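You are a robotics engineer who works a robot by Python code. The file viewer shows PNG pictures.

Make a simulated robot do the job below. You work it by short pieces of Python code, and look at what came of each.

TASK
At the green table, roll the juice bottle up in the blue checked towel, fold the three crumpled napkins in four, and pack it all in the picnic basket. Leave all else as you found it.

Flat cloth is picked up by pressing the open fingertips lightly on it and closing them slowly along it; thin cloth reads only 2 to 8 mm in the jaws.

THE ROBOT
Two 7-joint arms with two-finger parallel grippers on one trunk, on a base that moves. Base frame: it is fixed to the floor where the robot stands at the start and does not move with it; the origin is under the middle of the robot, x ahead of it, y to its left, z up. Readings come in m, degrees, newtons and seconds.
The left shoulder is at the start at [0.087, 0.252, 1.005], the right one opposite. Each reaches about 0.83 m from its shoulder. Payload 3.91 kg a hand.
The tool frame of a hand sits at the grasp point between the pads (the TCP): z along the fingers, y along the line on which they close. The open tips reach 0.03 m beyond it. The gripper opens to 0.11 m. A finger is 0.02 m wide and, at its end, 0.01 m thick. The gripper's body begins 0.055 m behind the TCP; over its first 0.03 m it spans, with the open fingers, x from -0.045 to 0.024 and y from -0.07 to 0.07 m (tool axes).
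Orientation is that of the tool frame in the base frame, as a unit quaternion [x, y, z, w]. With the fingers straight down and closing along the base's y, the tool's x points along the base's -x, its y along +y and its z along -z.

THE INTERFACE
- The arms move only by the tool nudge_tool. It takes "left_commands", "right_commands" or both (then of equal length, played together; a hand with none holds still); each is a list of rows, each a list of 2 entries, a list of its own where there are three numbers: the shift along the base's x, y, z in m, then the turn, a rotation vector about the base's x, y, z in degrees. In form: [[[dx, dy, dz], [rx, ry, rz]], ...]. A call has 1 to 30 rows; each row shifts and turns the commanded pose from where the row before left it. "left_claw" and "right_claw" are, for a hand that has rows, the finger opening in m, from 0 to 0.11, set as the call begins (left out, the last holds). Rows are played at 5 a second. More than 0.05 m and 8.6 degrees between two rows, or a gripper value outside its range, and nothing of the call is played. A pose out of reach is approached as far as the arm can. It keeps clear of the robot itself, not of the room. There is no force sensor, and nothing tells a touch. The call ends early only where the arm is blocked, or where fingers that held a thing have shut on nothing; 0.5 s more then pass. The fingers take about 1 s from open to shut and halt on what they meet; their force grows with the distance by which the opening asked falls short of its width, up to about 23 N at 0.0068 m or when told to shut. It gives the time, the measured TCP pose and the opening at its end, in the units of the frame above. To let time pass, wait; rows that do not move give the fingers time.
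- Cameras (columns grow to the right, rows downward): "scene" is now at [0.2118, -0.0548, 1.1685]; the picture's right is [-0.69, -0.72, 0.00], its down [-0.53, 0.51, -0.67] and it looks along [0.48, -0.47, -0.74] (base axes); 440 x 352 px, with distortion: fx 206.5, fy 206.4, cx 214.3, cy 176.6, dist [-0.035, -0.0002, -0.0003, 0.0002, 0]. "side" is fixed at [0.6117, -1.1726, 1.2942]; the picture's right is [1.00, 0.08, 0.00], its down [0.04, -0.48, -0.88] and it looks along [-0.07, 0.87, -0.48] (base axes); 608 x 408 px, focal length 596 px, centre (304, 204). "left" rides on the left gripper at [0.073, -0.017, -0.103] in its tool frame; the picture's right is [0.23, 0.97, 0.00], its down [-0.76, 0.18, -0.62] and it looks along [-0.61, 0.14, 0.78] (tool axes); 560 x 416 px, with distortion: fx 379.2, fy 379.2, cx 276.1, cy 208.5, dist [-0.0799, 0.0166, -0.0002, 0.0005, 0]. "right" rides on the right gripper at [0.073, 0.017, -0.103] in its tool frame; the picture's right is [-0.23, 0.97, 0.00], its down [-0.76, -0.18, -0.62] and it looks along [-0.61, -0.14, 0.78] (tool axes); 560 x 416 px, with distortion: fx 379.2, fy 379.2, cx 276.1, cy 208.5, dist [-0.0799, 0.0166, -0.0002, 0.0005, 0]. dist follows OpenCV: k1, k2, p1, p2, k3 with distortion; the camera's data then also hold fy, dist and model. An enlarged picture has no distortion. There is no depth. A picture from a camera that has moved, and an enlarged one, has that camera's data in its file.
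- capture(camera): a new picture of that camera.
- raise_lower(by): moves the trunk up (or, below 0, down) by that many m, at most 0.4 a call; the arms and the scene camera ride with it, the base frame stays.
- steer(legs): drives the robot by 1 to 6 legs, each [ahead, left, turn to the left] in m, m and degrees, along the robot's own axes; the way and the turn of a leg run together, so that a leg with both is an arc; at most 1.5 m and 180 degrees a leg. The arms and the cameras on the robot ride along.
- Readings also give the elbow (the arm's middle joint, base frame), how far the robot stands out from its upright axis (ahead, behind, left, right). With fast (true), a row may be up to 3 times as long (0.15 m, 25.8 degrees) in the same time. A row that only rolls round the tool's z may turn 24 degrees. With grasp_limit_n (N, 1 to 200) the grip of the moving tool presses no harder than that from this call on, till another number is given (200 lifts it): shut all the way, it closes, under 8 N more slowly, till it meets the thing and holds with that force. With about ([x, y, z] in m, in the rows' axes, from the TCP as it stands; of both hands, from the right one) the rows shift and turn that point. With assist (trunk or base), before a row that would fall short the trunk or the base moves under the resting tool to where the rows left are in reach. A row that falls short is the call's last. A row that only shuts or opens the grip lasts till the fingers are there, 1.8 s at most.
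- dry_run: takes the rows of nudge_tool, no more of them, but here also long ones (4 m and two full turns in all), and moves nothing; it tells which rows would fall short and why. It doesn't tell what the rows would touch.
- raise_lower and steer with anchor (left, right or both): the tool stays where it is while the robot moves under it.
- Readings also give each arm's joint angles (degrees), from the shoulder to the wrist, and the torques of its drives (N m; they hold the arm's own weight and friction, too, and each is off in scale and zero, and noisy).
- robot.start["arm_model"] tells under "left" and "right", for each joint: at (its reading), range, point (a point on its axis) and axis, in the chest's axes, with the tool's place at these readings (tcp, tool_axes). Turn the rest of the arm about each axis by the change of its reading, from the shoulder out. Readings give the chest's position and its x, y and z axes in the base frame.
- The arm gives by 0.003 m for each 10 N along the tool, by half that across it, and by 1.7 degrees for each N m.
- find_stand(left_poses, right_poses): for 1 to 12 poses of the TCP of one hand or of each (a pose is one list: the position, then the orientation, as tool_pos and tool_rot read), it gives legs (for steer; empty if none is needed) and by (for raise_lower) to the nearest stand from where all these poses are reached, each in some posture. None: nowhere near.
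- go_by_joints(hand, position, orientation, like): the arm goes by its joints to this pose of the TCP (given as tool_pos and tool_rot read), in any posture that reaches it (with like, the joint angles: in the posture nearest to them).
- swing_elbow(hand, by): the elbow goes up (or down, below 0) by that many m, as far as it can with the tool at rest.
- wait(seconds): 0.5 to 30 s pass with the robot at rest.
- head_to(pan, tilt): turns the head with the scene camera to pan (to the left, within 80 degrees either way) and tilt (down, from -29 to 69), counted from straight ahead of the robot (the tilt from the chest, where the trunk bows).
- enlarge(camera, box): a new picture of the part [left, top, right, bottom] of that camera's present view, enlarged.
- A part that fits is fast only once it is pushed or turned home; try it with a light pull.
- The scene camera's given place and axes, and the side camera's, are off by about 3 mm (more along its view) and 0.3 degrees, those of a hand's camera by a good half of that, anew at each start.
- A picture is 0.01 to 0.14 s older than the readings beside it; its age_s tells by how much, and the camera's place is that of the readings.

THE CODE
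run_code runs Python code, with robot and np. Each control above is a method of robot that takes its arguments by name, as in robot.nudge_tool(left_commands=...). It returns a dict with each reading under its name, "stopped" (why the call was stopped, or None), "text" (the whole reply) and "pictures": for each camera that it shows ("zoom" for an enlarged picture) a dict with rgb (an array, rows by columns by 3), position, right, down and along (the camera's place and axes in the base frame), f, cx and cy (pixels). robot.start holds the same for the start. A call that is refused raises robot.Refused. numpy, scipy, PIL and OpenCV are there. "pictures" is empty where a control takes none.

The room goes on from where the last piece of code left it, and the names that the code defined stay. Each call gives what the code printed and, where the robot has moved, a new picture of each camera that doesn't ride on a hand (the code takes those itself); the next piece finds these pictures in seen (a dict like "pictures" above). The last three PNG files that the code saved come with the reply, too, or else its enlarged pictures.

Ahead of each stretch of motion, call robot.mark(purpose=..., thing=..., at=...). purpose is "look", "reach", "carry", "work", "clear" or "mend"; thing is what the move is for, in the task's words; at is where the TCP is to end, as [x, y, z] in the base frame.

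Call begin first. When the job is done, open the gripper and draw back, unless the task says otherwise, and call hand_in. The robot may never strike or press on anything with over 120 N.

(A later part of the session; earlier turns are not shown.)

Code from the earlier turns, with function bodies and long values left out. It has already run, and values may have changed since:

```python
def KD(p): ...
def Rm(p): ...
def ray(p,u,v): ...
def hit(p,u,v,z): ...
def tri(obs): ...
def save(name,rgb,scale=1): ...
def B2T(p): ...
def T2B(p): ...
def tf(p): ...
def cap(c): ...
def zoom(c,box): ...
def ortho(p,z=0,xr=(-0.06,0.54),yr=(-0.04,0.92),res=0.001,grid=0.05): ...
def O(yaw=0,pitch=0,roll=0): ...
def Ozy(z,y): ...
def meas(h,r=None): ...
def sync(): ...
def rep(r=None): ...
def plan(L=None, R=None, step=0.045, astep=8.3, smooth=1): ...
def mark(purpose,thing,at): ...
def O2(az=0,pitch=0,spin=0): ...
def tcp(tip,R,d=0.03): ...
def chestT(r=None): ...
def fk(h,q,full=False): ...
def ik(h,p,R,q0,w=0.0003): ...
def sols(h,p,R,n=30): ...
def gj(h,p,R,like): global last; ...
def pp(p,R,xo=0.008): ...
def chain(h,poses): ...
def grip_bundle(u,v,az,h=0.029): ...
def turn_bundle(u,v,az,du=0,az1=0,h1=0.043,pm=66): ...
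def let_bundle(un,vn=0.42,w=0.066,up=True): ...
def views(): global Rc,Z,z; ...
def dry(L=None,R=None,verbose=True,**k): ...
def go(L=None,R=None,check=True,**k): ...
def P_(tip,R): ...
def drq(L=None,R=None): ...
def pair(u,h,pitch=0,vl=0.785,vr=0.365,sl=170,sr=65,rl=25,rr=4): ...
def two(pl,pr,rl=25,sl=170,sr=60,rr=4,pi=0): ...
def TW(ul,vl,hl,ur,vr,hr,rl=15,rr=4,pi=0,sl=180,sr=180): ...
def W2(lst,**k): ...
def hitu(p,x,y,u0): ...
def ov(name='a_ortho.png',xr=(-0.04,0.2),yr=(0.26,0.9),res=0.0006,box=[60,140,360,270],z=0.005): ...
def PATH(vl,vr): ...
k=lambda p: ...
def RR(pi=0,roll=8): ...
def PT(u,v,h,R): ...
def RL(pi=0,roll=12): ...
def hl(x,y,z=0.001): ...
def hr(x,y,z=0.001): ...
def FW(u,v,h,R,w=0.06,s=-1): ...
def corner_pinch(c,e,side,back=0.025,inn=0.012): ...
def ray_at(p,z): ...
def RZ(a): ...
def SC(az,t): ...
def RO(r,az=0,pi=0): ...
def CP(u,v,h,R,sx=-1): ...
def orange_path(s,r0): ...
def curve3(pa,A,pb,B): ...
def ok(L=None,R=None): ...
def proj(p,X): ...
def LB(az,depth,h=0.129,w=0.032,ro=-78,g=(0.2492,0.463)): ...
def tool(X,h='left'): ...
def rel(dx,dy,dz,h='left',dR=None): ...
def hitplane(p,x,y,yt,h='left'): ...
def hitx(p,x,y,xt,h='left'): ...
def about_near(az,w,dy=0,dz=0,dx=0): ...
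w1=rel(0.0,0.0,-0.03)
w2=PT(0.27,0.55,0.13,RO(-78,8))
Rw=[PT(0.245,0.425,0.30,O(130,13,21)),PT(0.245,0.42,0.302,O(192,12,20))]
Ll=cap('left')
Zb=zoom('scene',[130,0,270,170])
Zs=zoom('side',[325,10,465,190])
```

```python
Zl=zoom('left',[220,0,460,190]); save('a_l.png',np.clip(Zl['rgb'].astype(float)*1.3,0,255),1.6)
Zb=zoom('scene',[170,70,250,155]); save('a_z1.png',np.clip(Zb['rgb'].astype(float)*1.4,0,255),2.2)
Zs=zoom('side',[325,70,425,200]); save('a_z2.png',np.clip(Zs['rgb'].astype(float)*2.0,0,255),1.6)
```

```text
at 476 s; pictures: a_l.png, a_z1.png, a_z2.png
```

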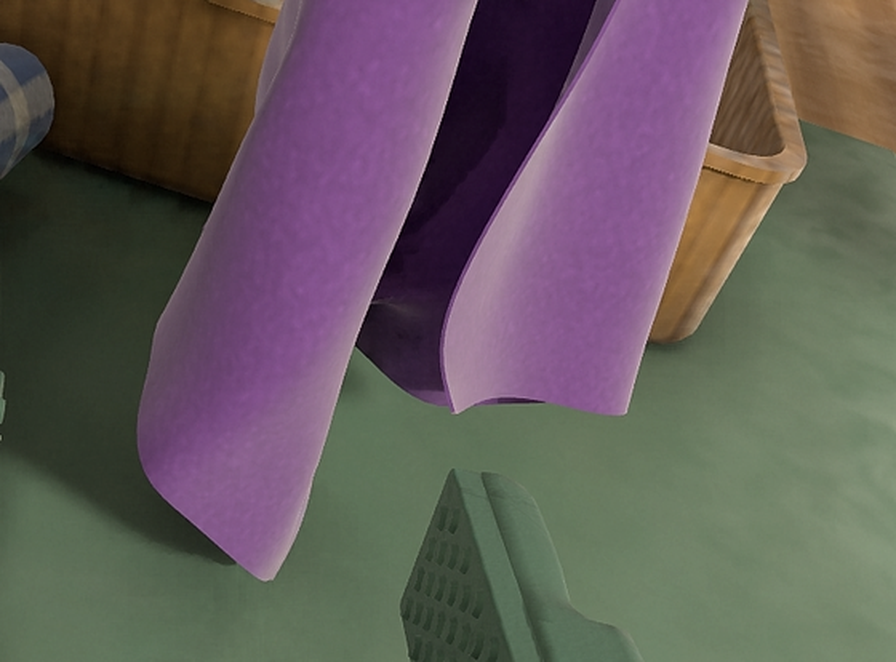

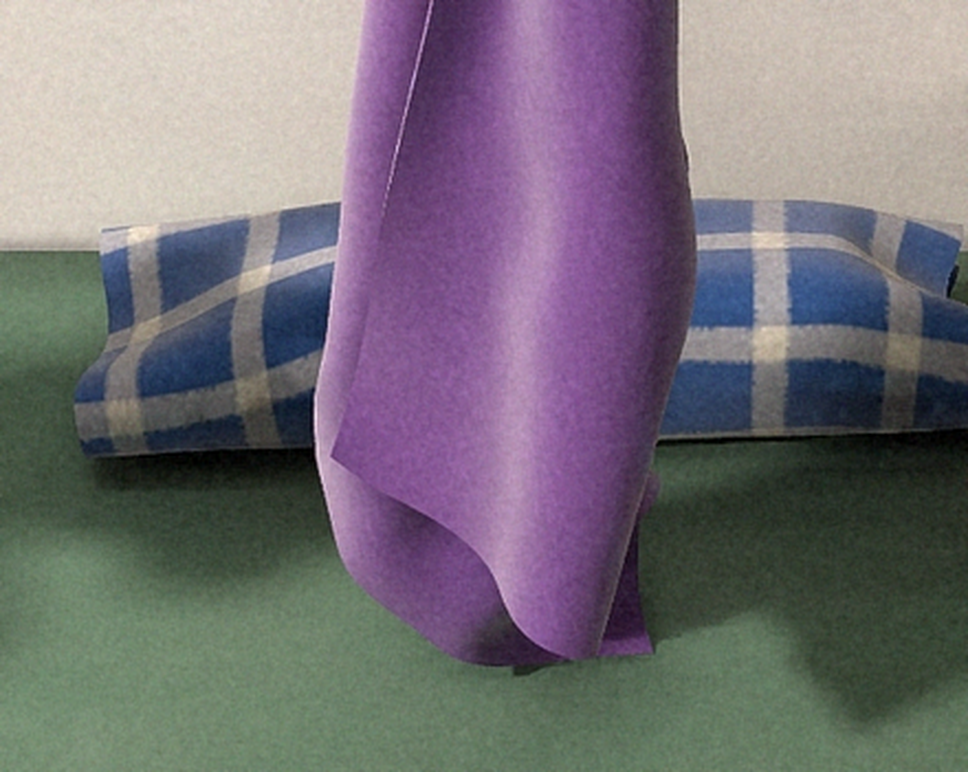

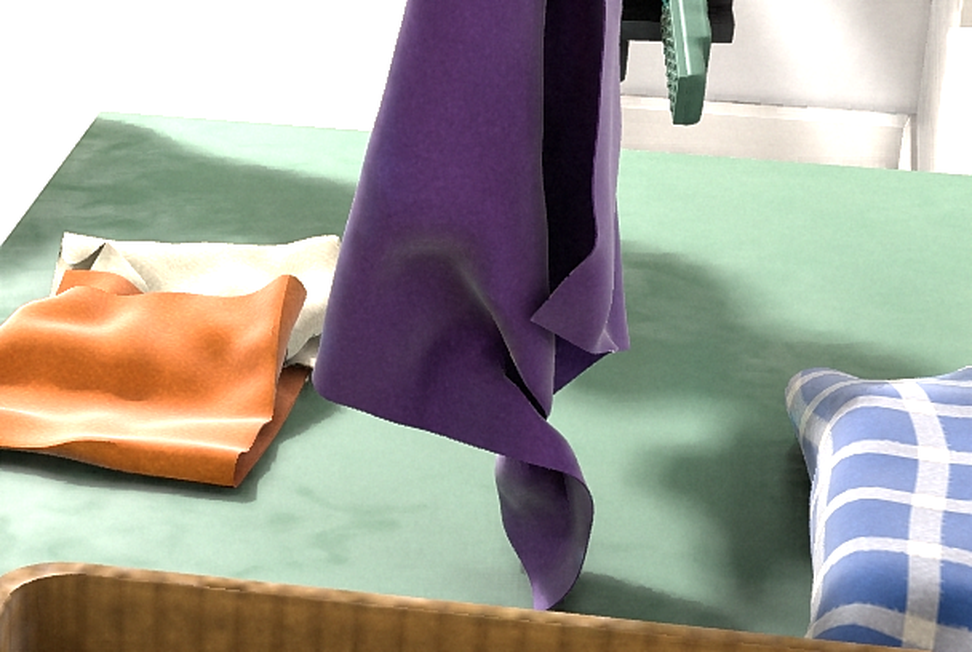

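```python
print('B',tri([(Zl,455/1.6,414/1.6),(Zb,331/2.2,456/2.2)]))
print('BC'); curve3(Zb,np.array([(380,487),(440,520),(485,565),(510,620)])/2.2,Zl,np.array([(455,414),(490,400),(520,396),(560,403),(600,413),(628,412)])/1.6)
print('BA'); curve3(Zb,np.array([(350,390),(370,290),(390,185),(415,70)])/2.2,Zl,np.array([(455,414),(442,360),(450,300),(490,215),(550,115),(610,5)])/1.6)
print('far lobe'); curve3(Zb,np.array([(340,565),(320,470),(318,390),(338,240)])/2.2,Zl,np.array([(270,580),(305,510),(345,380),(400,230),(470,10)])/1.6)
```

```text
B (array([0.2317, 0.4663, 0.0943]), array([0.0047, 0.0047]))
BC
[0.2023 0.455  0.1026] [0.0006 0.0006]
[0.1996 0.4424 0.0953] [0. 0.]
[0.1946 0.4319 0.0881] [0.0012 0.0012]
[0.1902 0.4244 0.0801] [0.0047 0.0047]
BA
[0.2378 0.464  0.1032] [0. 0.]
[0.2419 0.4582 0.1257] [0. 0.]
[0.2376 0.4522 0.152 ] [0. 0.]
[0.2383 0.4479 0.1694] [0.006 0.006]
far lobe
[0.2541 0.4695 0.0448] [0.0041 0.0041]
[0.2556 0.4751 0.0689] [0. 0.]
[0.2558 0.4738 0.0914] [0.0001 0.0001]
[0.2556 0.466  0.1299] [0.0001 0.0001]
at 476 s; pictures: none, as the robot has not moved
```

```python
Zl0=Zl
w=PT(0.228,0.505,0.112,RO(-78,-5))
mark('reach','purple napkin',PT(0.226,0.445,0.10,RO(-78,-5))[0])
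go(L=[w],lc=0.036,step=0.025)
Zl=zoom('left',[160,0,430,220]); save('a_l.png',np.clip(Zl['rgb'].astype(float)*1.3,0,255),1.6)
Zb=zoom('scene',[150,70,240,155]); save('a_z1.png',np.clip(Zb['rgb'].astype(float)*1.4,0,255),1.8)
```

```text
3 rows
t 477.5 stopped: None
left p [0.2301 0.5333 0.118 ] err [-0.5 -0.9 -0.2] aerr 0.0 w 0.035 z [-0.09 -0.97 -0.21] y [-1.    0.09 -0.  ]
   q [105.9, 39.4, -62.1, 79.5, -37.4, 64.5, -70.9] tq [19.02, 3.03, 7.97, 3.62, 0.45, -0.6, 0.14] elb [-0.02  0.87  0.11]
right p [0.2388 0.4098 0.329 ] err [ 0.1 -0.1 -0.6] aerr 0.3 w 0.0023 z [ 0.21  0.33 -0.92] y [ 0.2  -0.94 -0.29]
   q [152.6, 6.8, -74.7, 51.1, 104.0, -97.6, -137.6] tq [18.45, 2.06, 5.97, -1.55, 0.06, 0.38, 0.01] elb [0.01 0.16 0.34]
at 477 s; pictures: scene, side, a_l.png, a_z1.png
```

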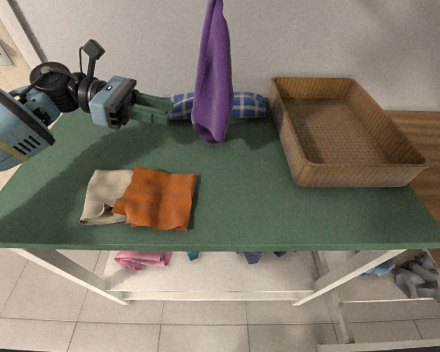

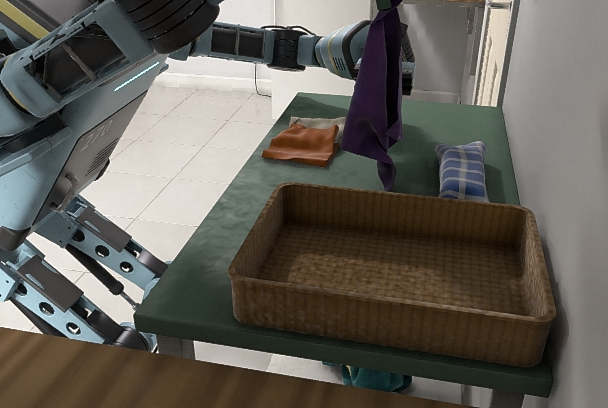

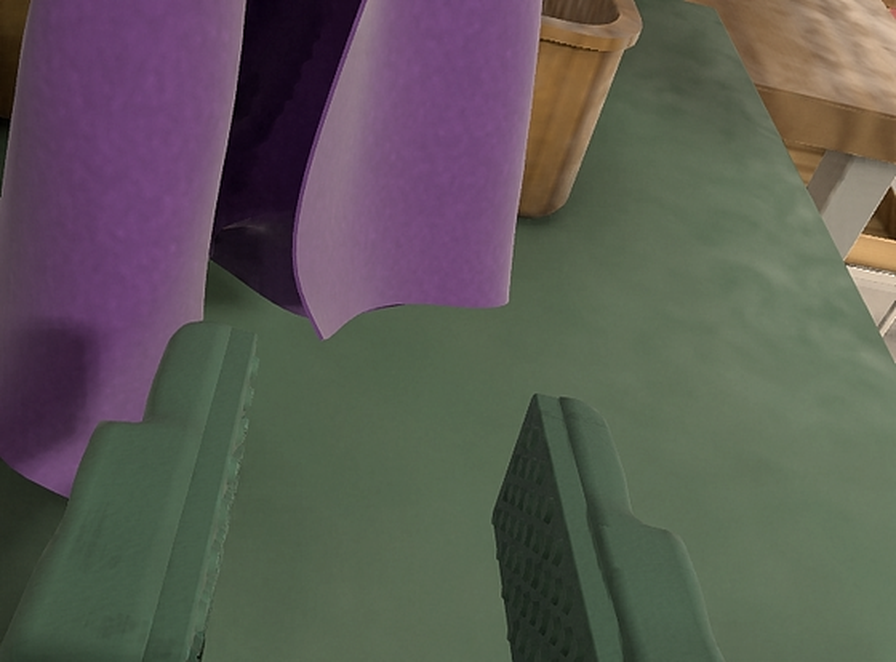

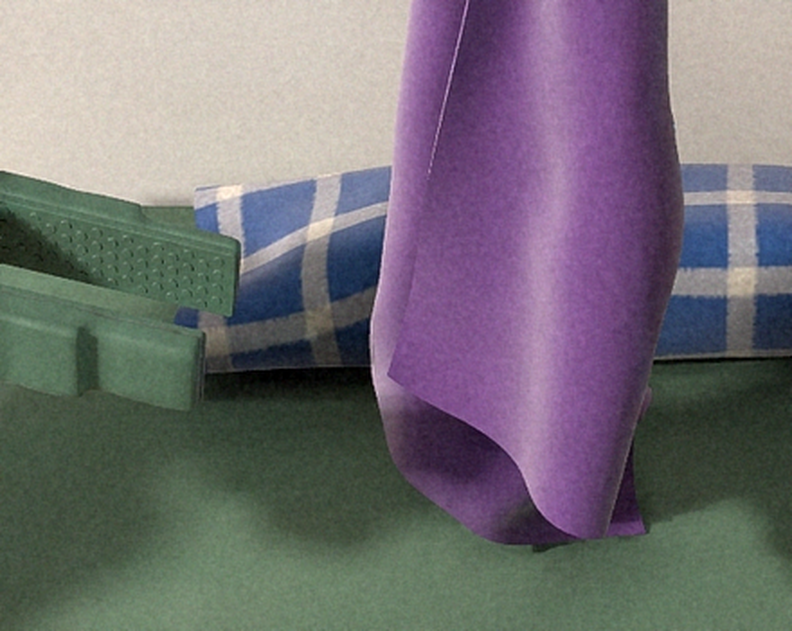

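```python
Bc,e=tri([(Zl0,455/1.6,414/1.6),(Zl,324/1.6,340/1.6)]); print(Bc,e,tool(Bc).round(4))
for nm,A_,B_ in [('BA',[(300,290),(294,235),(310,155),(345,40)],[(455,414),(442,360),(450,300),(490,215),(550,115),(610,5)]),
  ('BC',[(345,322),(375,308),(430,305),(505,305)],[(455,414),(490,400),(520,396),(560,403),(600,413),(628,412)]),
  ('lobe',[(204,315),(213,220),(232,110),(244,10)],[(270,580),(305,510),(345,380),(400,230),(470,10)])]:
    print(nm); E=curve3(Zl,np.array(A_)/1.6,Zl0,np.array(B_)/1.6); print([tool(x).round(4) for x in E])
```

```text
[0.2323 0.4533 0.0906] [0.0001 0.0001] [-0.0103 -0.0088  0.0844]
BA
[0.2382 0.4529 0.0998] [0. 0.]
[0.2406 0.4498 0.1081] [0.0001 0.0001]
[0.2395 0.4409 0.1177] [0.0001 0.0001]
[0.2376 0.4429 0.1379] [0. 0.]
[array([-0.0013, -0.0147,  0.0824]), array([ 0.0073, -0.0173,  0.0835]), array([ 0.0187, -0.0171,  0.0903]), array([ 0.0381, -0.0149,  0.0843])]
BC
[0.2173 0.3711 0.0372] [0. 0.]
[0.216  0.4031 0.0648] [0. 0.]
[0.2067 0.4158 0.0766] [0. 0.]
[0.1899 0.413  0.0779] [0. 0.]
[array([-0.0453, -0.001 ,  0.177 ]), array([-0.0248,  0.0031,  0.1402]), array([-0.0158,  0.0134,  0.1261]), array([-0.0136,  0.0299,  0.13  ])]
lobe
[0.2538 0.4407 0.0825] [0.0001 0.0001]
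[0.2542 0.4474 0.1067] [0. 0.]
[0.2531 0.4311 0.1179] [0.0001 0.0001]
[0.253  0.4205 0.1297] [0.0001 0.0001]
[array([-0.016 , -0.0314,  0.0966]), array([ 0.0062, -0.0311,  0.085 ]), array([ 0.0206, -0.0315,  0.0986]), array([ 0.0344, -0.0323,  0.1065])]
at 477 s; pictures: none, as the robot has not moved
```

```python
w1=rel(-0.003,-0.0025,0.045); w2=rel(-0.003,-0.0025,0.074)
go(L=[w1,w2],step=[0.025,0.012])
Zl=zoom('left',[160,0,430,220]); save('a_l.png',np.clip(Zl['rgb'].astype(float)*1.3,0,255),1.6)
Zb=zoom('scene',[160,70,250,155]); save('a_z1.png',np.clip(Zb['rgb'].astype(float)*1.4,0,255),1.8)
```

```text
5 rows
t 478.8 stopped: None
left p [0.2274 0.4617 0.1002] err [ 0.6 -0.8  0.3] aerr 0.1 w 0.035 z [-0.08 -0.97 -0.21] y [-1.    0.09 -0.  ]
   q [105.0, 32.2, -64.3, 80.4, -41.7, 57.0, -68.7] tq [19.17, 1.73, 7.95, 3.26, 0.34, -0.55, 0.15] elb [-0.    0.83  0.09]
right p [0.2389 0.4095 0.329 ] err [ 0.1 -0.4 -0.6] aerr 0.3 w 0.0023 z [ 0.21  0.33 -0.92] y [ 0.2  -0.94 -0.29]
   q [152.6, 6.8, -74.7, 51.1, 104.0, -97.6, -137.6] tq [18.71, 1.84, 5.84, -1.75, 0.07, 0.4, 0.05] elb [0.01 0.16 0.34]
at 479 s; pictures: scene, side, a_l.png, a_z1.png
```

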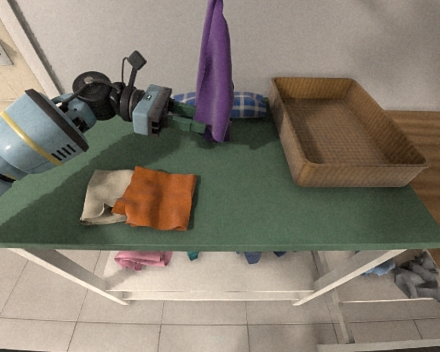

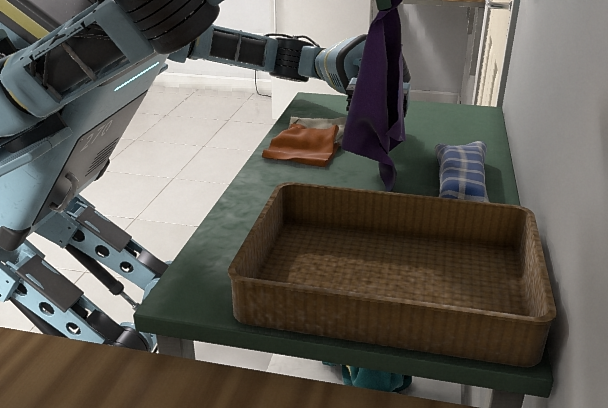

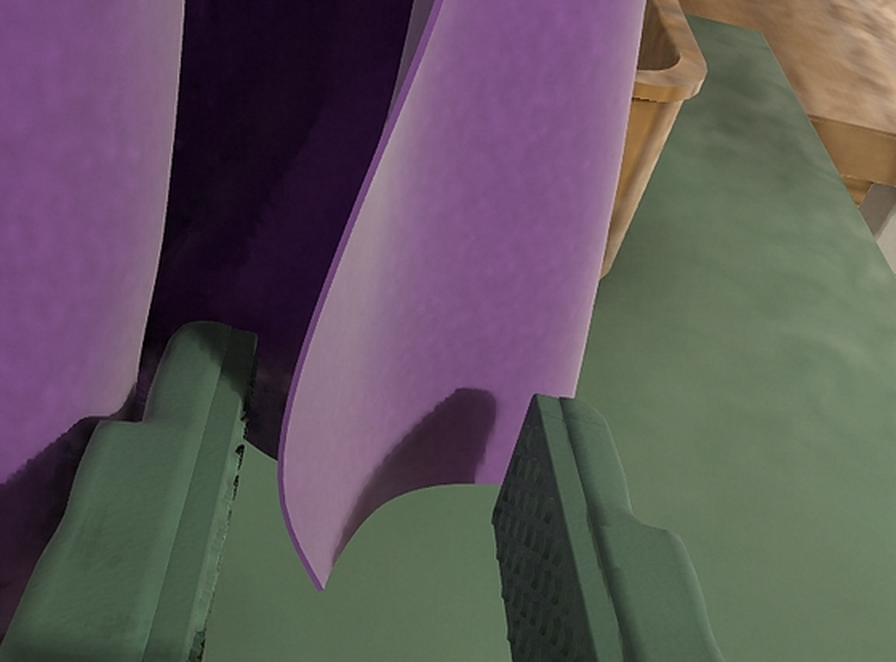

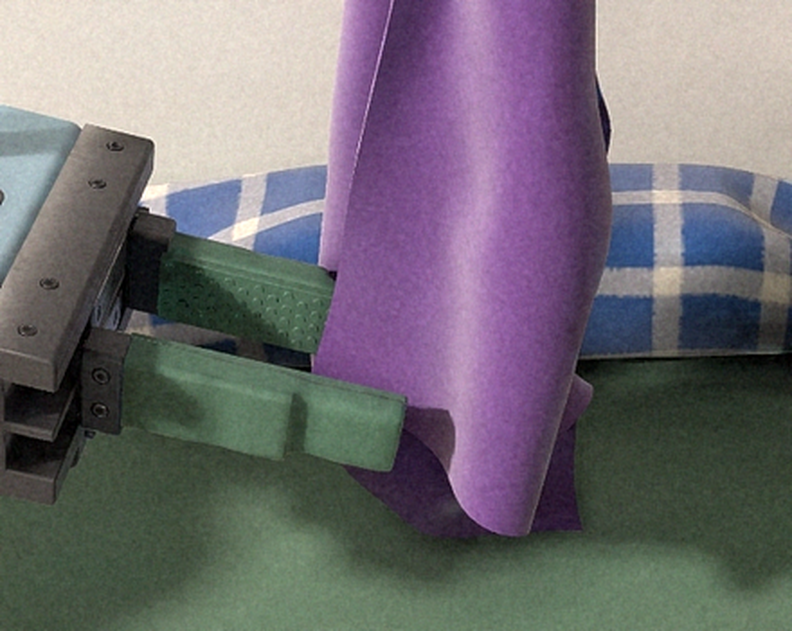

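```python
w1=rel(0,-0.003,0.001)
go(L=[w1,None,None],lc=0.0,grasp_limit_n=20)
Zl=zoom('left',[160,0,430,220]); save('a_l.png',np.clip(Zl['rgb'].astype(float)*1.3,0,255),1.4)
Zb=zoom('scene',[160,70,250,155]); save('a_z1.png',np.clip(Zb['rgb'].astype(float)*1.4,0,255),1.6)
```

```text
3 rows
t 480.0 stopped: None
left p [0.2298 0.4608 0.0997] err [ 0.1 -0.5 -0. ] aerr 0.2 w 0.0018 z [-0.08 -0.97 -0.21] y [-1.    0.08  0.  ]
   q [105.1, 31.7, -64.3, 79.5, -41.7, 57.4, -68.9] tq [19.5, 1.39, 7.99, 3.3, 0.5, -0.54, 0.13] elb [0.   0.83 0.09]
right p [0.2389 0.4096 0.329 ] err [ 0.1 -0.3 -0.6] aerr 0.3 w 0.0023 z [ 0.21  0.33 -0.92] y [ 0.2  -0.94 -0.29]
   q [152.5, 6.8, -74.7, 51.1, 104.0, -97.6, -137.6] tq [18.66, 1.79, 5.76, -1.66, 0.09, 0.36, 0.01] elb [0.01 0.16 0.34]
at 480 s; pictures: scene, side, a_l.png, a_z1.png
```

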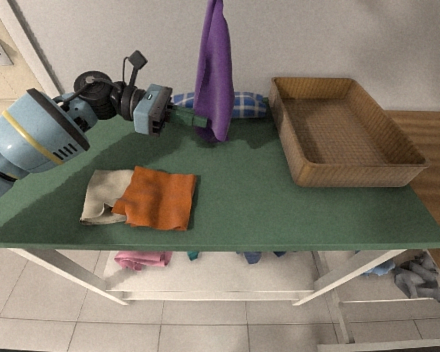

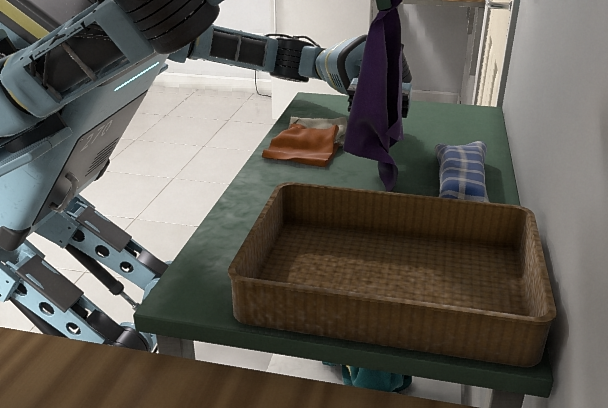

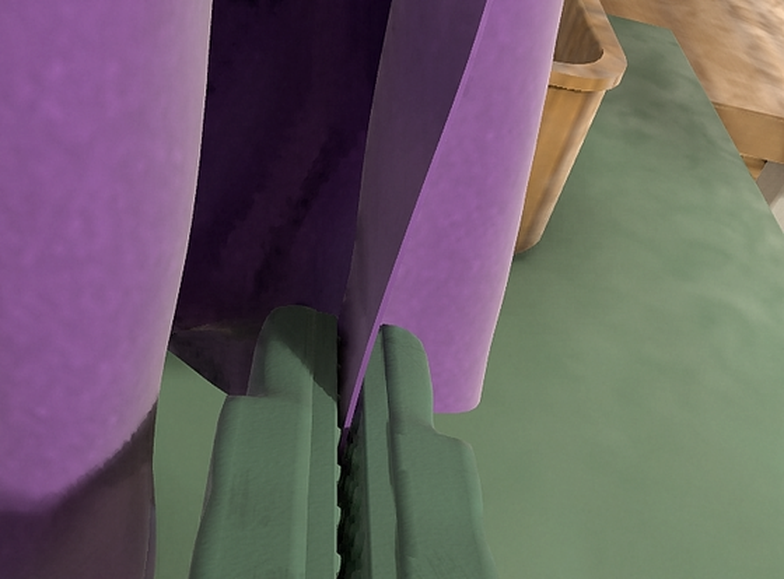

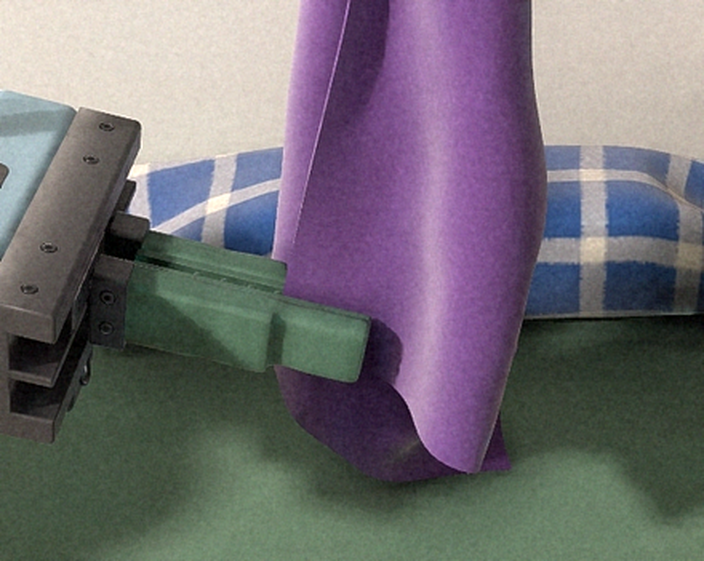

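```python
def pairpose(th,mid,d):
    t=np.radians(th); e=np.array([0,np.sin(t),-np.cos(t)])
    return np.array(mid)+e*d/2, np.array(mid)-e*d/2
Lw=[];Rw=[]
for th,mid,d,lr,lp,rs,rp,rr in [(25,(0.235,0.44,0.215),0.195,-60,3,165,13,22),(50,(0.235,0.45,0.24),0.192,-40,8,135,14,24),(72,(0.235,0.455,0.258),0.195,-22,13,108,15,26),(90,(0.235,0.46,0.265),0.198,-10,16,90,15,26)]:
    b,a=pairpose(th,mid,d); Lw.append(PT(*b,O(90,lp,lr))); Rw.append(PT(*a,O(rs,rp,rr)))
print(ok(Lw,Rw))
mark('work','purple napkin',Lw[-1][0])
go(L=Lw,R=Rw,step=0.03)
Zb=zoom('scene',[90,0,300,175]); save('a_z1.png',np.clip(Zb['rgb'].astype(float)*1.3,0,255),2.2)
Zs=zoom('side',[305,0,465,190]); save('a_z2.png',np.clip(Zs['rgb'].astype(float)*1.8,0,255),1.4)
```

```text
True
15 rows
t 483.6 stopped: None
left p [0.2271 0.5638 0.294 ] err [ 0.3 -0.2  0.6] aerr 0.3 w 0.0018 z [ 0.27 -0.17 -0.95] y [-0.96 -0.04 -0.27]
   q [156.9, 27.0, -88.2, 74.0, -72.6, 94.7, -38.1] tq [18.08, 0.31, 7.48, -1.19, -0.31, -0.49, 0.15] elb [-0.02  0.8   0.35]
right p [0.228  0.3489 0.2906] err [ 0.8  0.6 -0.4] aerr 0.3 w 0.0021 z [ 0.26  0.43 -0.87] y [-0.97  0.12 -0.23]
   q [151.4, 25.6, -82.1, 75.5, 110.9, -83.8, -30.3] tq [17.34, -0.02, 7.73, -2.47, 0.0, 0.56, 0.08] elb [-0.    0.06  0.32]
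at 485 s; pictures: scene, side, a_z1.png, a_z2.png
```

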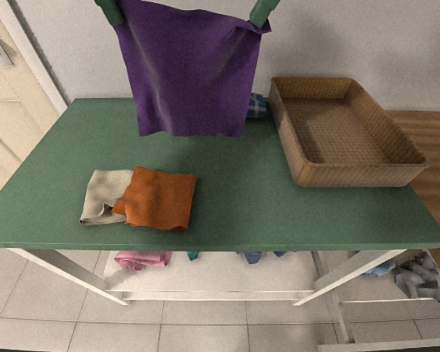

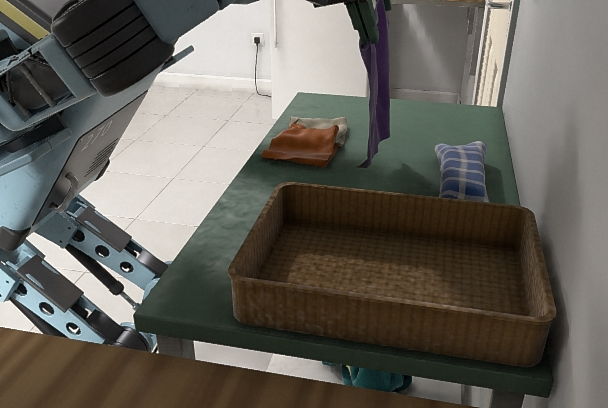

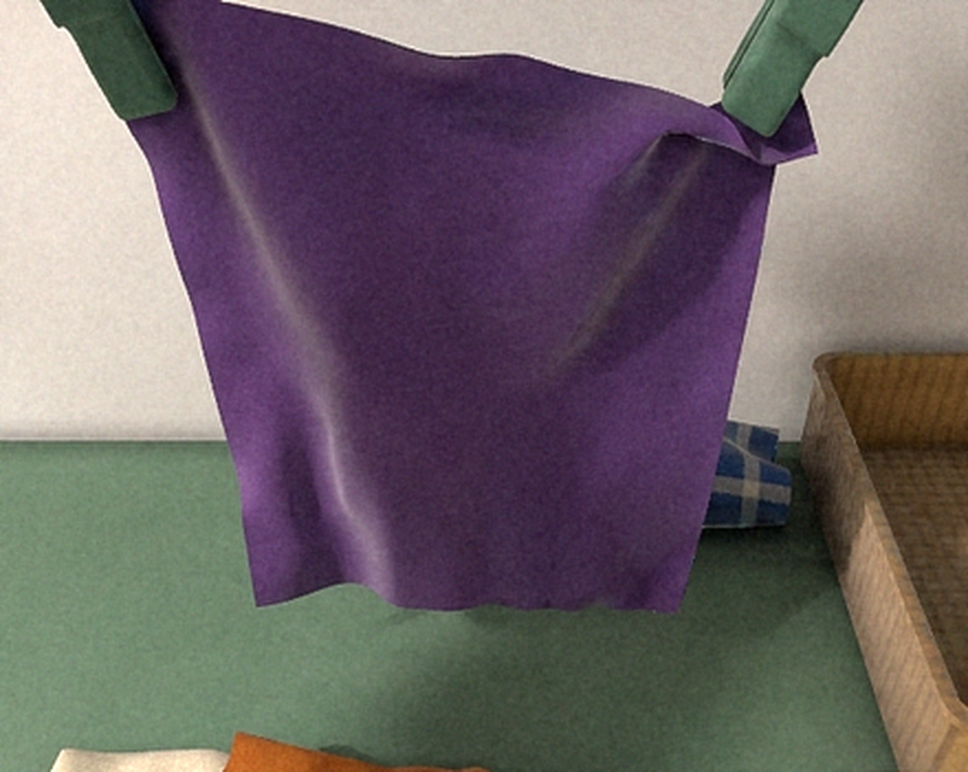

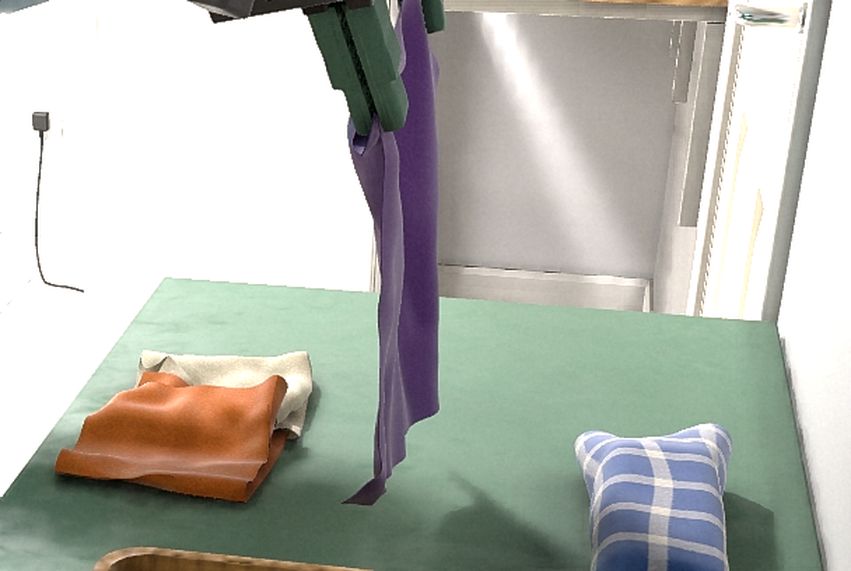

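```python
print('C',tri([(Zb,257/2.2,606/2.2),(Zs,438/1.4,413/1.4)]))
print('D',tri([(Zb,682/2.2,612/2.2),(Zs,343/1.4,503/1.4)]))
Ll=cap('left'); Rr=cap('right')
save('a_lr.png',np.hstack([np.clip(Ll['rgb']*1.2,0,255),np.clip(Rr['rgb']*1.5,0,255)]),1.2)
```

```text
C (array([0.2596, 0.6037, 0.02  ]), array([0.0033, 0.0033]))
D (array([0.2233, 0.3677, 0.053 ]), array([0.0027, 0.0027]))
at 485 s; pictures: a_lr.png
```

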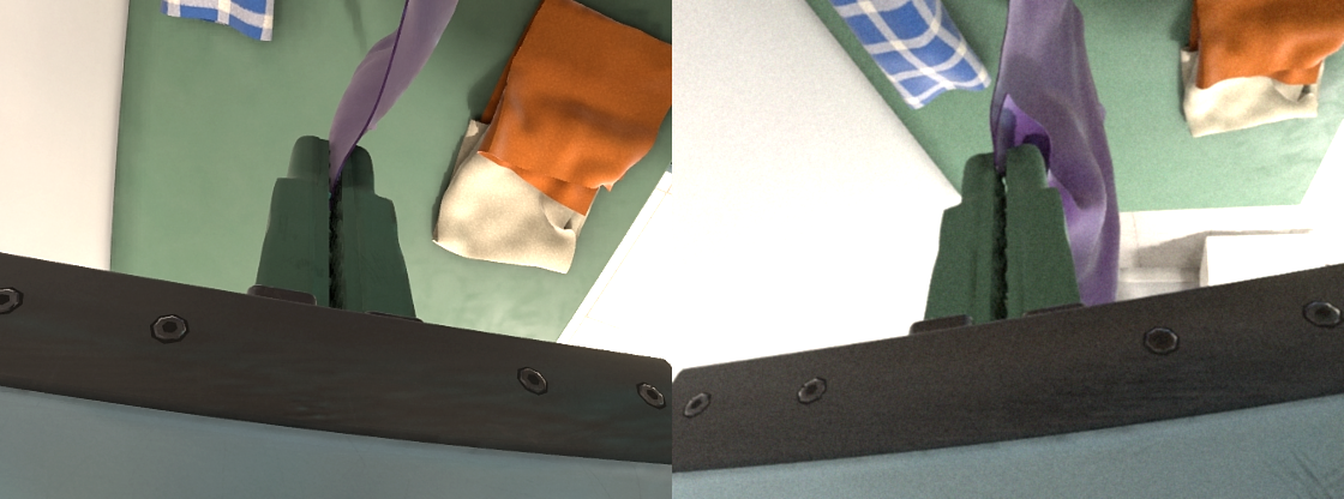

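```python
def two(u,h,dh=0.025,lp=6,rp=6,lr=-4,rr=20,vl=0.56,vr=0.35,du=0.0):
    return PT(u,vl,h,O(90,lp,lr)),PT(u+du,vr,h-dh,O(90,rp,rr))
W=[two(0.20,0.268,0.015,12,10,-7,23),two(0.166,0.264),two(0.168,0.255),two(0.18,0.241),two(0.205,0.226),two(0.25,0.185,lp=8,rp=8),two(0.285,0.15,lp=10,rp=10)]
Lw=[w[0] for w in W]; Rw=[w[1] for w in W]
print(ok(Lw,Rw))
mark('work','purple napkin',Lw[-1][0])
go(L=Lw,R=Rw,step=[0.02,0.015,0.01,0.01,0.012,0.02,0.02])
Zb=zoom('scene',[100,40,290,200]); save('a_z1.png',np.clip(Zb['rgb'].astype(float)*1.3,0,255),2.2)
Zs=zoom('side',[305,50,465,190]); save('a_z2.png',np.clip(Zs['rgb'].astype(float)*1.6,0,255),1.4)
```

```text
True
18 rows
t 488.8 stopped: None
left p [0.2799 0.5617 0.1796] err [ 0.1 -0.4  0.1] aerr 0.2 w 0.0018 z [ 0.17 -0.07 -0.98] y [-0.99 -0.01 -0.17]
   q [146.6, 21.3, -94.0, 66.2, -77.7, 91.6, -44.4] tq [20.7, 0.69, 7.02, -0.84, -0.29, -0.4, 0.02] elb [0.02 0.77 0.3 ]
right p [0.2799 0.3406 0.1522] err [ 0.2  0.7 -0.6] aerr 0.3 w 0.0021 z [ 0.17  0.34 -0.93] y [-0.99  0.06 -0.16]
   q [139.3, 22.8, -87.4, 70.3, 104.9, -80.2, -39.1] tq [20.3, 0.45, 7.8, -1.78, 0.04, 0.38, 0.11] elb [0.03 0.07 0.26]
at 489 s; pictures: scene, side, a_z1.png, a_z2.png
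```

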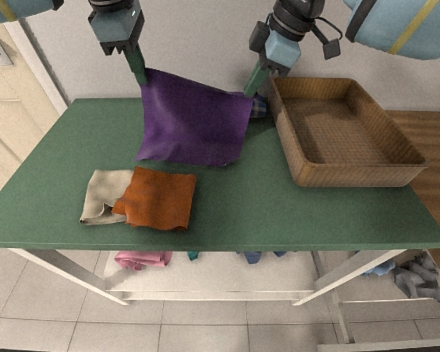

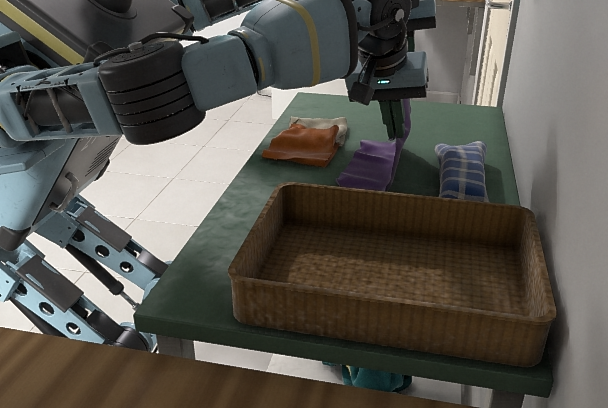

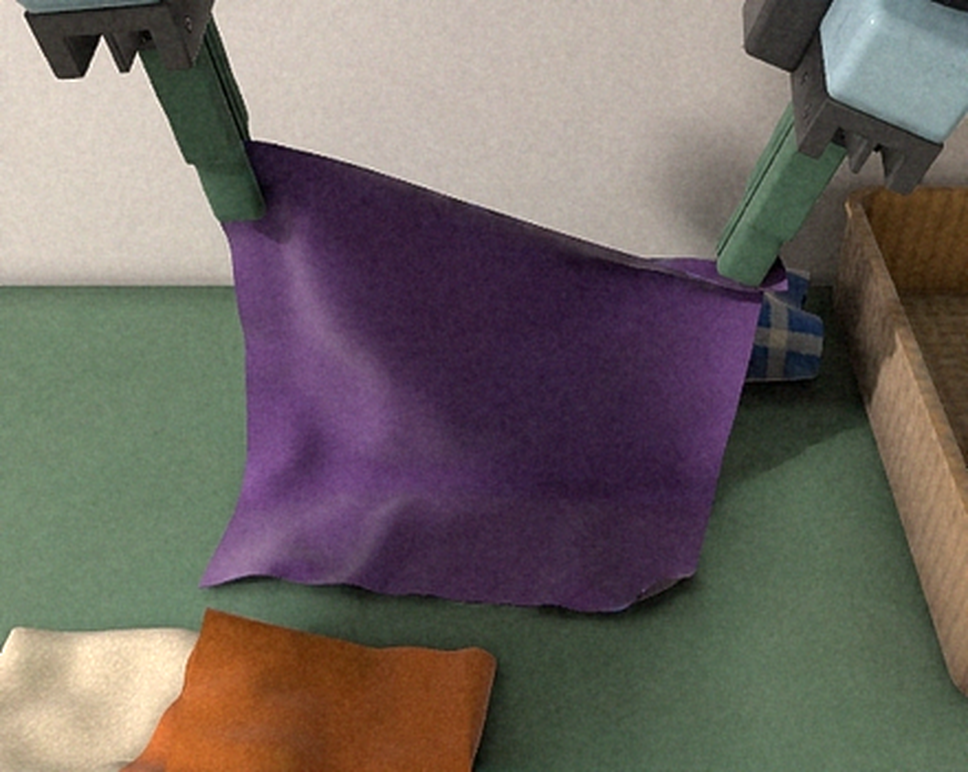

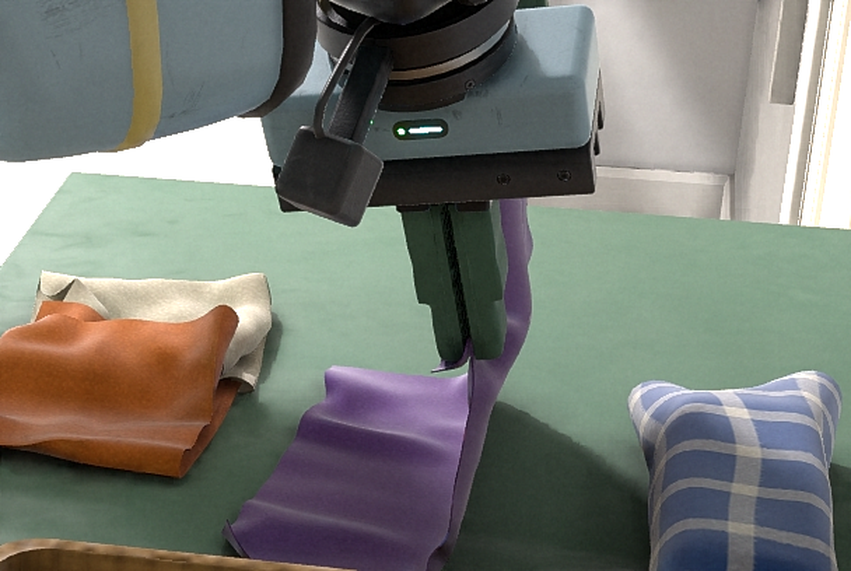

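```python
Zc=zoom('scene',[200,135,260,180]); save('a_z1.png',np.clip(Zc['rgb'].astype(float)*1.4,0,255),1.8)
for x,y in [(200,587),(260,577),(400,595),(560,607),(625,611),(695,575),(245,500),(715,490)]: print(hit(Zb,x/2.2,y/2.2,0.003).round(4))
Rr=cap('right'); save('a_r.png',np.clip(Rr['rgb']*1.5,0,255),1.5)
Zs=zoom('side',[325,160,385,195]); save('a_z2.png',np.clip(Zs['rgb'].astype(float)*1.6,0,255),1.2)
```

```text
[0.1954 0.6094 0.003 ]
[0.2024 0.5815 0.003 ]
[0.1902 0.5108 0.003 ]
[0.1824 0.433  0.003 ]
[0.1799 0.4018 0.003 ]
[0.2042 0.3665 0.003 ]
[0.2599 0.6017 0.003 ]
[0.2686 0.3509 0.003 ]
at 489 s; pictures: a_z1.png, a_r.png, a_z2.png
```

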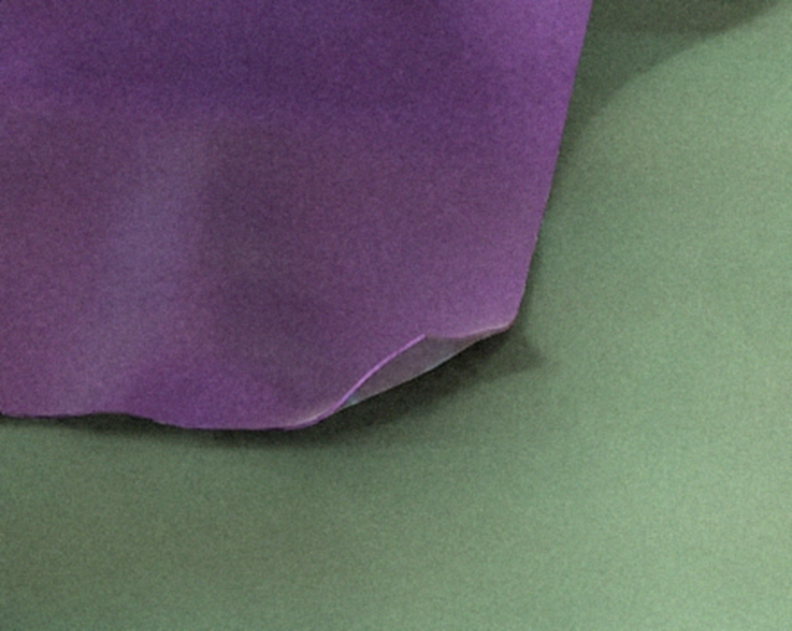

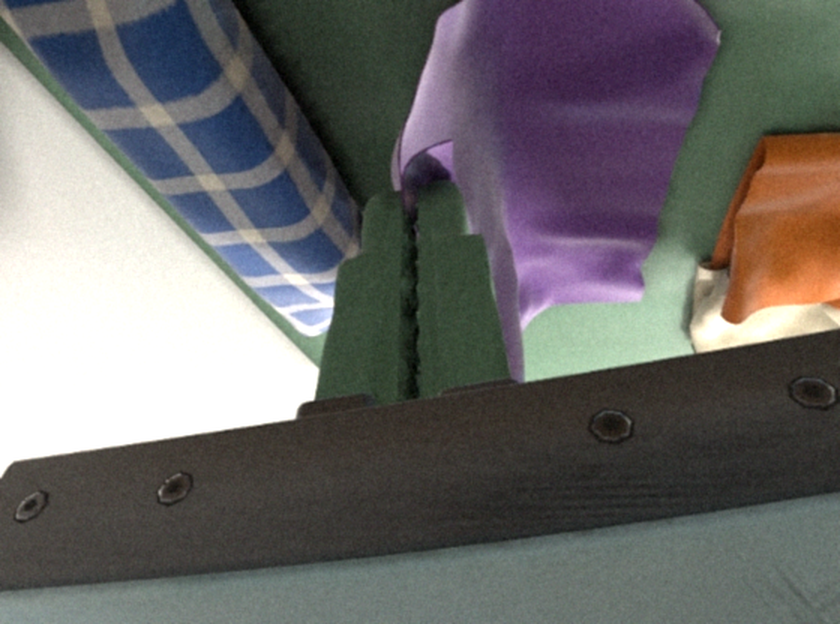

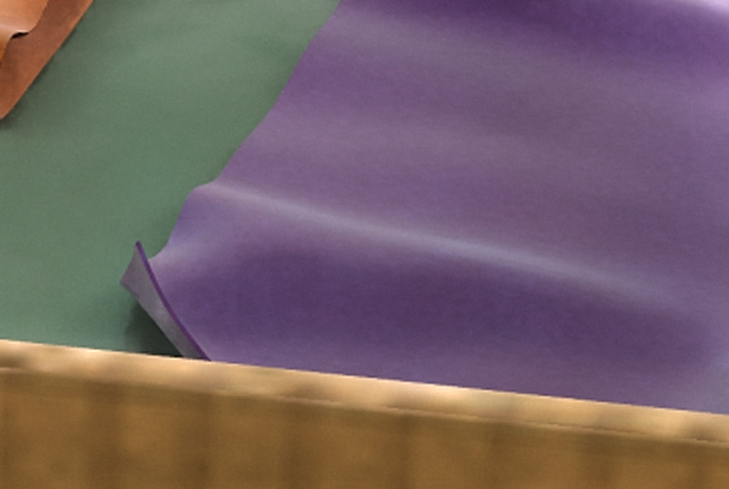

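```python
def LR(l,r,lp,rp,az=-3,lr=-4,rr=22): return PT(*l,RZ(az)*O(90,lp,lr)),PT(*r,RZ(az)*O(90,rp,rr))
W=[LR((0.305,0.566,0.127),(0.296,0.356,0.104),10,10,-1),
   LR((0.320,0.572,0.109),(0.308,0.362,0.087),12,10,-2),
   LR((0.295,0.580,0.094),(0.282,0.370,0.074),18,10),
   LR((0.260,0.586,0.062),(0.252,0.375,0.048),26,8),
   LR((0.238,0.588,0.032),(0.233,0.377,0.024),30,6,rr=24)]
Lw=[w[0] for w in W]; Rw=[w[1] for w in W]
print(ok(Lw,Rw))
mark('work','purple napkin',Lw[-1][0])
go(L=Lw,R=Rw,step=0.018)
Zb=zoom('scene',[110,70,280,190]); save('a_z1.png',np.clip(Zb['rgb'].astype(float)*1.3,0,255),2.2)
Zs=zoom('side',[305,90,465,195]); save('a_z2.png',np.clip(Zs['rgb'].astype(float)*1.6,0,255),1.4)
Ll=cap('left'); Rr=cap('right')
save('a_lr.png',np.hstack([np.clip(Ll['rgb']*1.2,0,255),np.clip(Rr['rgb']*1.5,0,255)]),1.2)
```

```text
True
12 rows
t 492.1 stopped: None
left p [0.2226 0.5902 0.0584] err [-0.5 -0.4  0.5] aerr 0.2 w 0.0018 z [ 0.5  -0.09 -0.86] y [-0.87  0.01 -0.5 ]
   q [141.0, 41.6, -102.5, 109.8, -106.8, 68.7, -19.1] tq [16.59, -0.27, 8.49, -0.51, -0.51, -0.41, 0.09] elb [-0.02  0.87  0.25]
right p [0.2297 0.3652 0.0515] err [0.4 0.2 0.2] aerr 0.2 w 0.0021 z [ 0.12  0.4  -0.91] y [-0.99  0.1  -0.09]
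   q [131.5, 28.4, -91.7, 87.8, 101.1, -67.3, -27.2] tq [18.49, 0.39, 8.48, -1.49, 0.07, 0.38, 0.06] elb [0.03 0.04 0.21]
at 494 s; pictures: scene, side, a_z1.png, a_z2.png, a_lr.png
```

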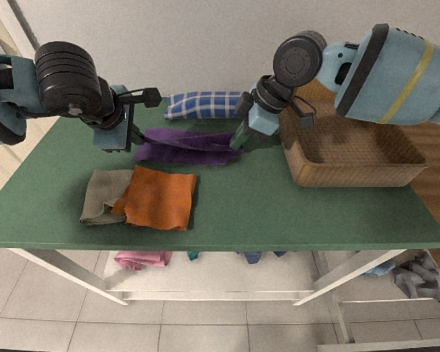

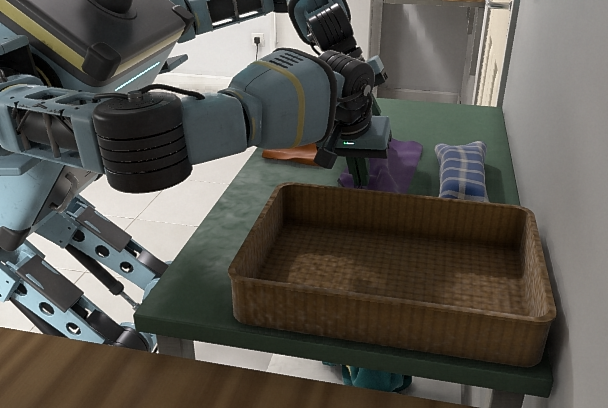

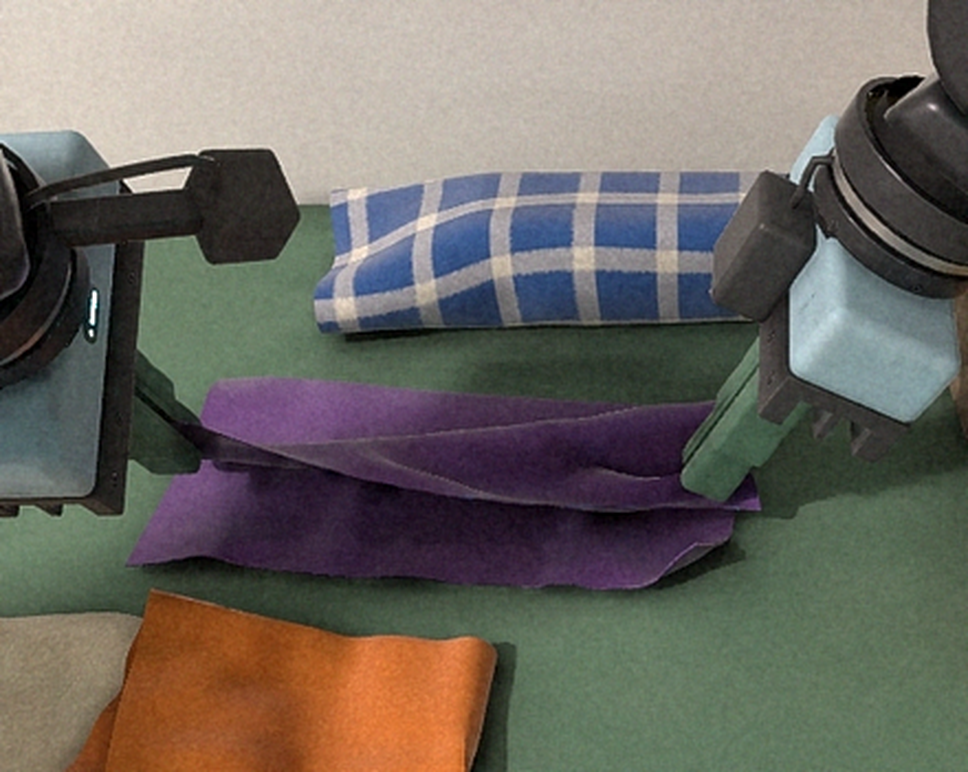

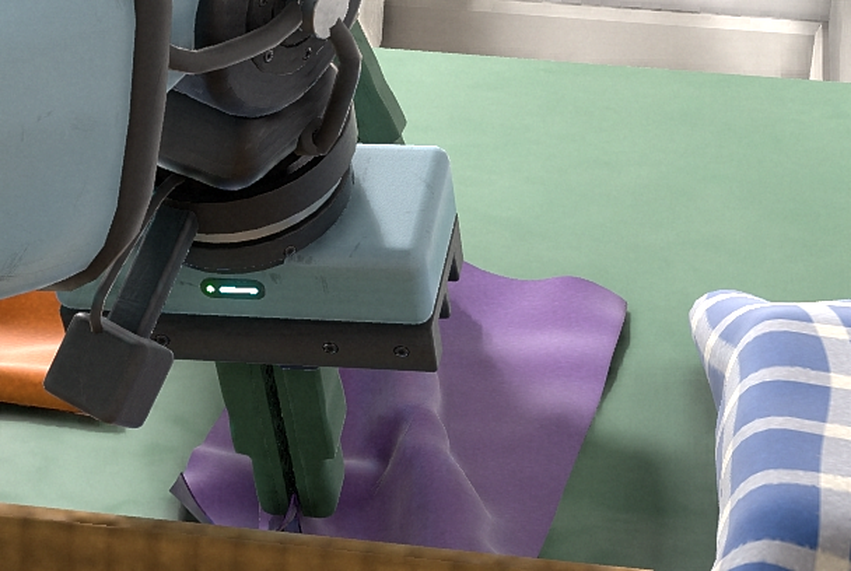

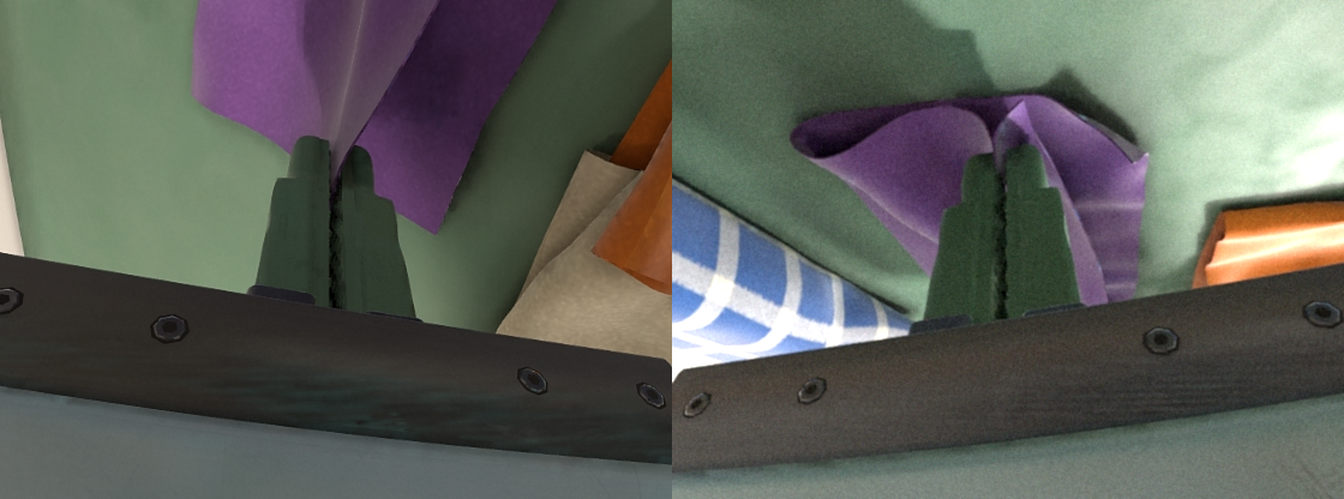

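```python
print('C',hl(438,235,0.002),'apexL',hl(195,98,0.008),hl(193,50,0.008))
print('apexR',hr(792,135,0.008),'D fold',hr(1040,96,0.004),hr(1146,158,0.004))
for x,y,z in [(215,380,0.01),(690,402,0.012),(126,567,0.002),(640,588,0.003),(730,545,0.003)]: print(hit(Zb,x/2.2,y/2.2,z).round(4))
```

```text
C [0.2011 0.6083 0.002 ] apexL [0.3207 0.5924 0.008 ] [0.3237 0.5726 0.008 ]
apexR [0.3015 0.3518 0.008 ] D fold [0.2167 0.3649 0.004 ] [0.1852 0.4076 0.004 ]
[0.3089 0.6024 0.01  ]
[0.2904 0.381  0.012 ]
[0.1949 0.6166 0.002 ]
[0.1826 0.406  0.003 ]
[0.2072 0.368  0.003 ]
at 494 s; pictures: none, as the robot has not moved
```

```python
Rl=RZ(-3)*O(90,26,-4); Rrr=RZ(-3)*O(90,0,22)
mark('work','purple napkin',PT(0.226,0.591,0.012,Rl)[0])
go(L=[PT(0.227,0.591,0.013,Rl)],R=[CP(0.2235,0.369,0.003,Rrr,1)],step=0.012)
mark('clear','purple napkin',PT(0.17,0.60,0.07,Rl)[0])
go(L=[PT(0.222,0.591,0.013,Rl),PT(0.208,0.592,0.013,Rl),PT(0.193,0.593,0.018,Rl)],
   R=[CP(0.2175,0.369,0.003,Rrr,1),CP(0.208,0.369,0.003,Rrr,1),CP(0.206,0.369,0.004,Rrr,1)],lc=0.016,rc=0.036,step=0.02)
Zb=zoom('scene',[110,70,280,190]); save('a_z1.png',np.clip(Zb['rgb'].astype(float)*1.3,0,255),2.2)
Ll=cap('left'); Rr=cap('right')
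save('a_lr.png',np.hstack([np.clip(Ll['rgb']*1.2,0,255),np.clip(Rr['rgb']*1.5,0,255)]),1.2)
```

```text
2 rows
t 495.0 stopped: None
left p [0.2135 0.5933 0.0409] err [-0.5 -0.3  1. ] aerr 0.2 w 0.0018 z [ 0.44 -0.08 -0.9 ] y [-0.9   0.01 -0.44]
   q [139.5, 41.9, -102.7, 109.4, -104.2, 69.2, -20.5] tq [16.46, -0.65, 9.03, -0.21, -0.52, -0.32, 0.1] elb [-0.02  0.88  0.24]
right p [0.2242 0.3676 0.0363] err [0.8 0.6 1.7] aerr 0.3 w 0.0021 z [ 0.02  0.38 -0.93] y [-1.    0.06 -0.  ]
   q [129.8, 26.1, -91.5, 83.8, 104.8, -71.4, -30.8] tq [17.22, -0.1, 7.33, -0.79, 0.22, 0.05, 0.13] elb [0.03 0.05 0.21]
3 rows
t 495.9 stopped: None
left p [0.1798 0.5959 0.0462] err [-0.2  0.3  1.3] aerr 0.2 w 0.0159 z [ 0.44 -0.08 -0.9 ] y [-0.9   0.01 -0.44]
   q [140.5, 45.0, -102.1, 117.1, -105.0, 71.5, -16.2] tq [16.15, -0.25, 7.97, -0.46, -0.47, -0.35, 0.06] elb [-0.03  0.89  0.24]
right p [0.2065 0.3672 0.0352] err [ 0.6  0.1 -0.4] aerr 0.4 w 0.0361 z [ 0.03  0.38 -0.93] y [-1.    0.06 -0.  ]
   q [129.8, 28.1, -91.5, 88.9, 103.6, -70.6, -27.5] tq [18.09, -0.61, 8.45, -1.65, 0.29, 0.17, 0.03] elb [0.03 0.04 0.21]
at 496 s; pictures: scene, side, a_z1.png, a_lr.png
```

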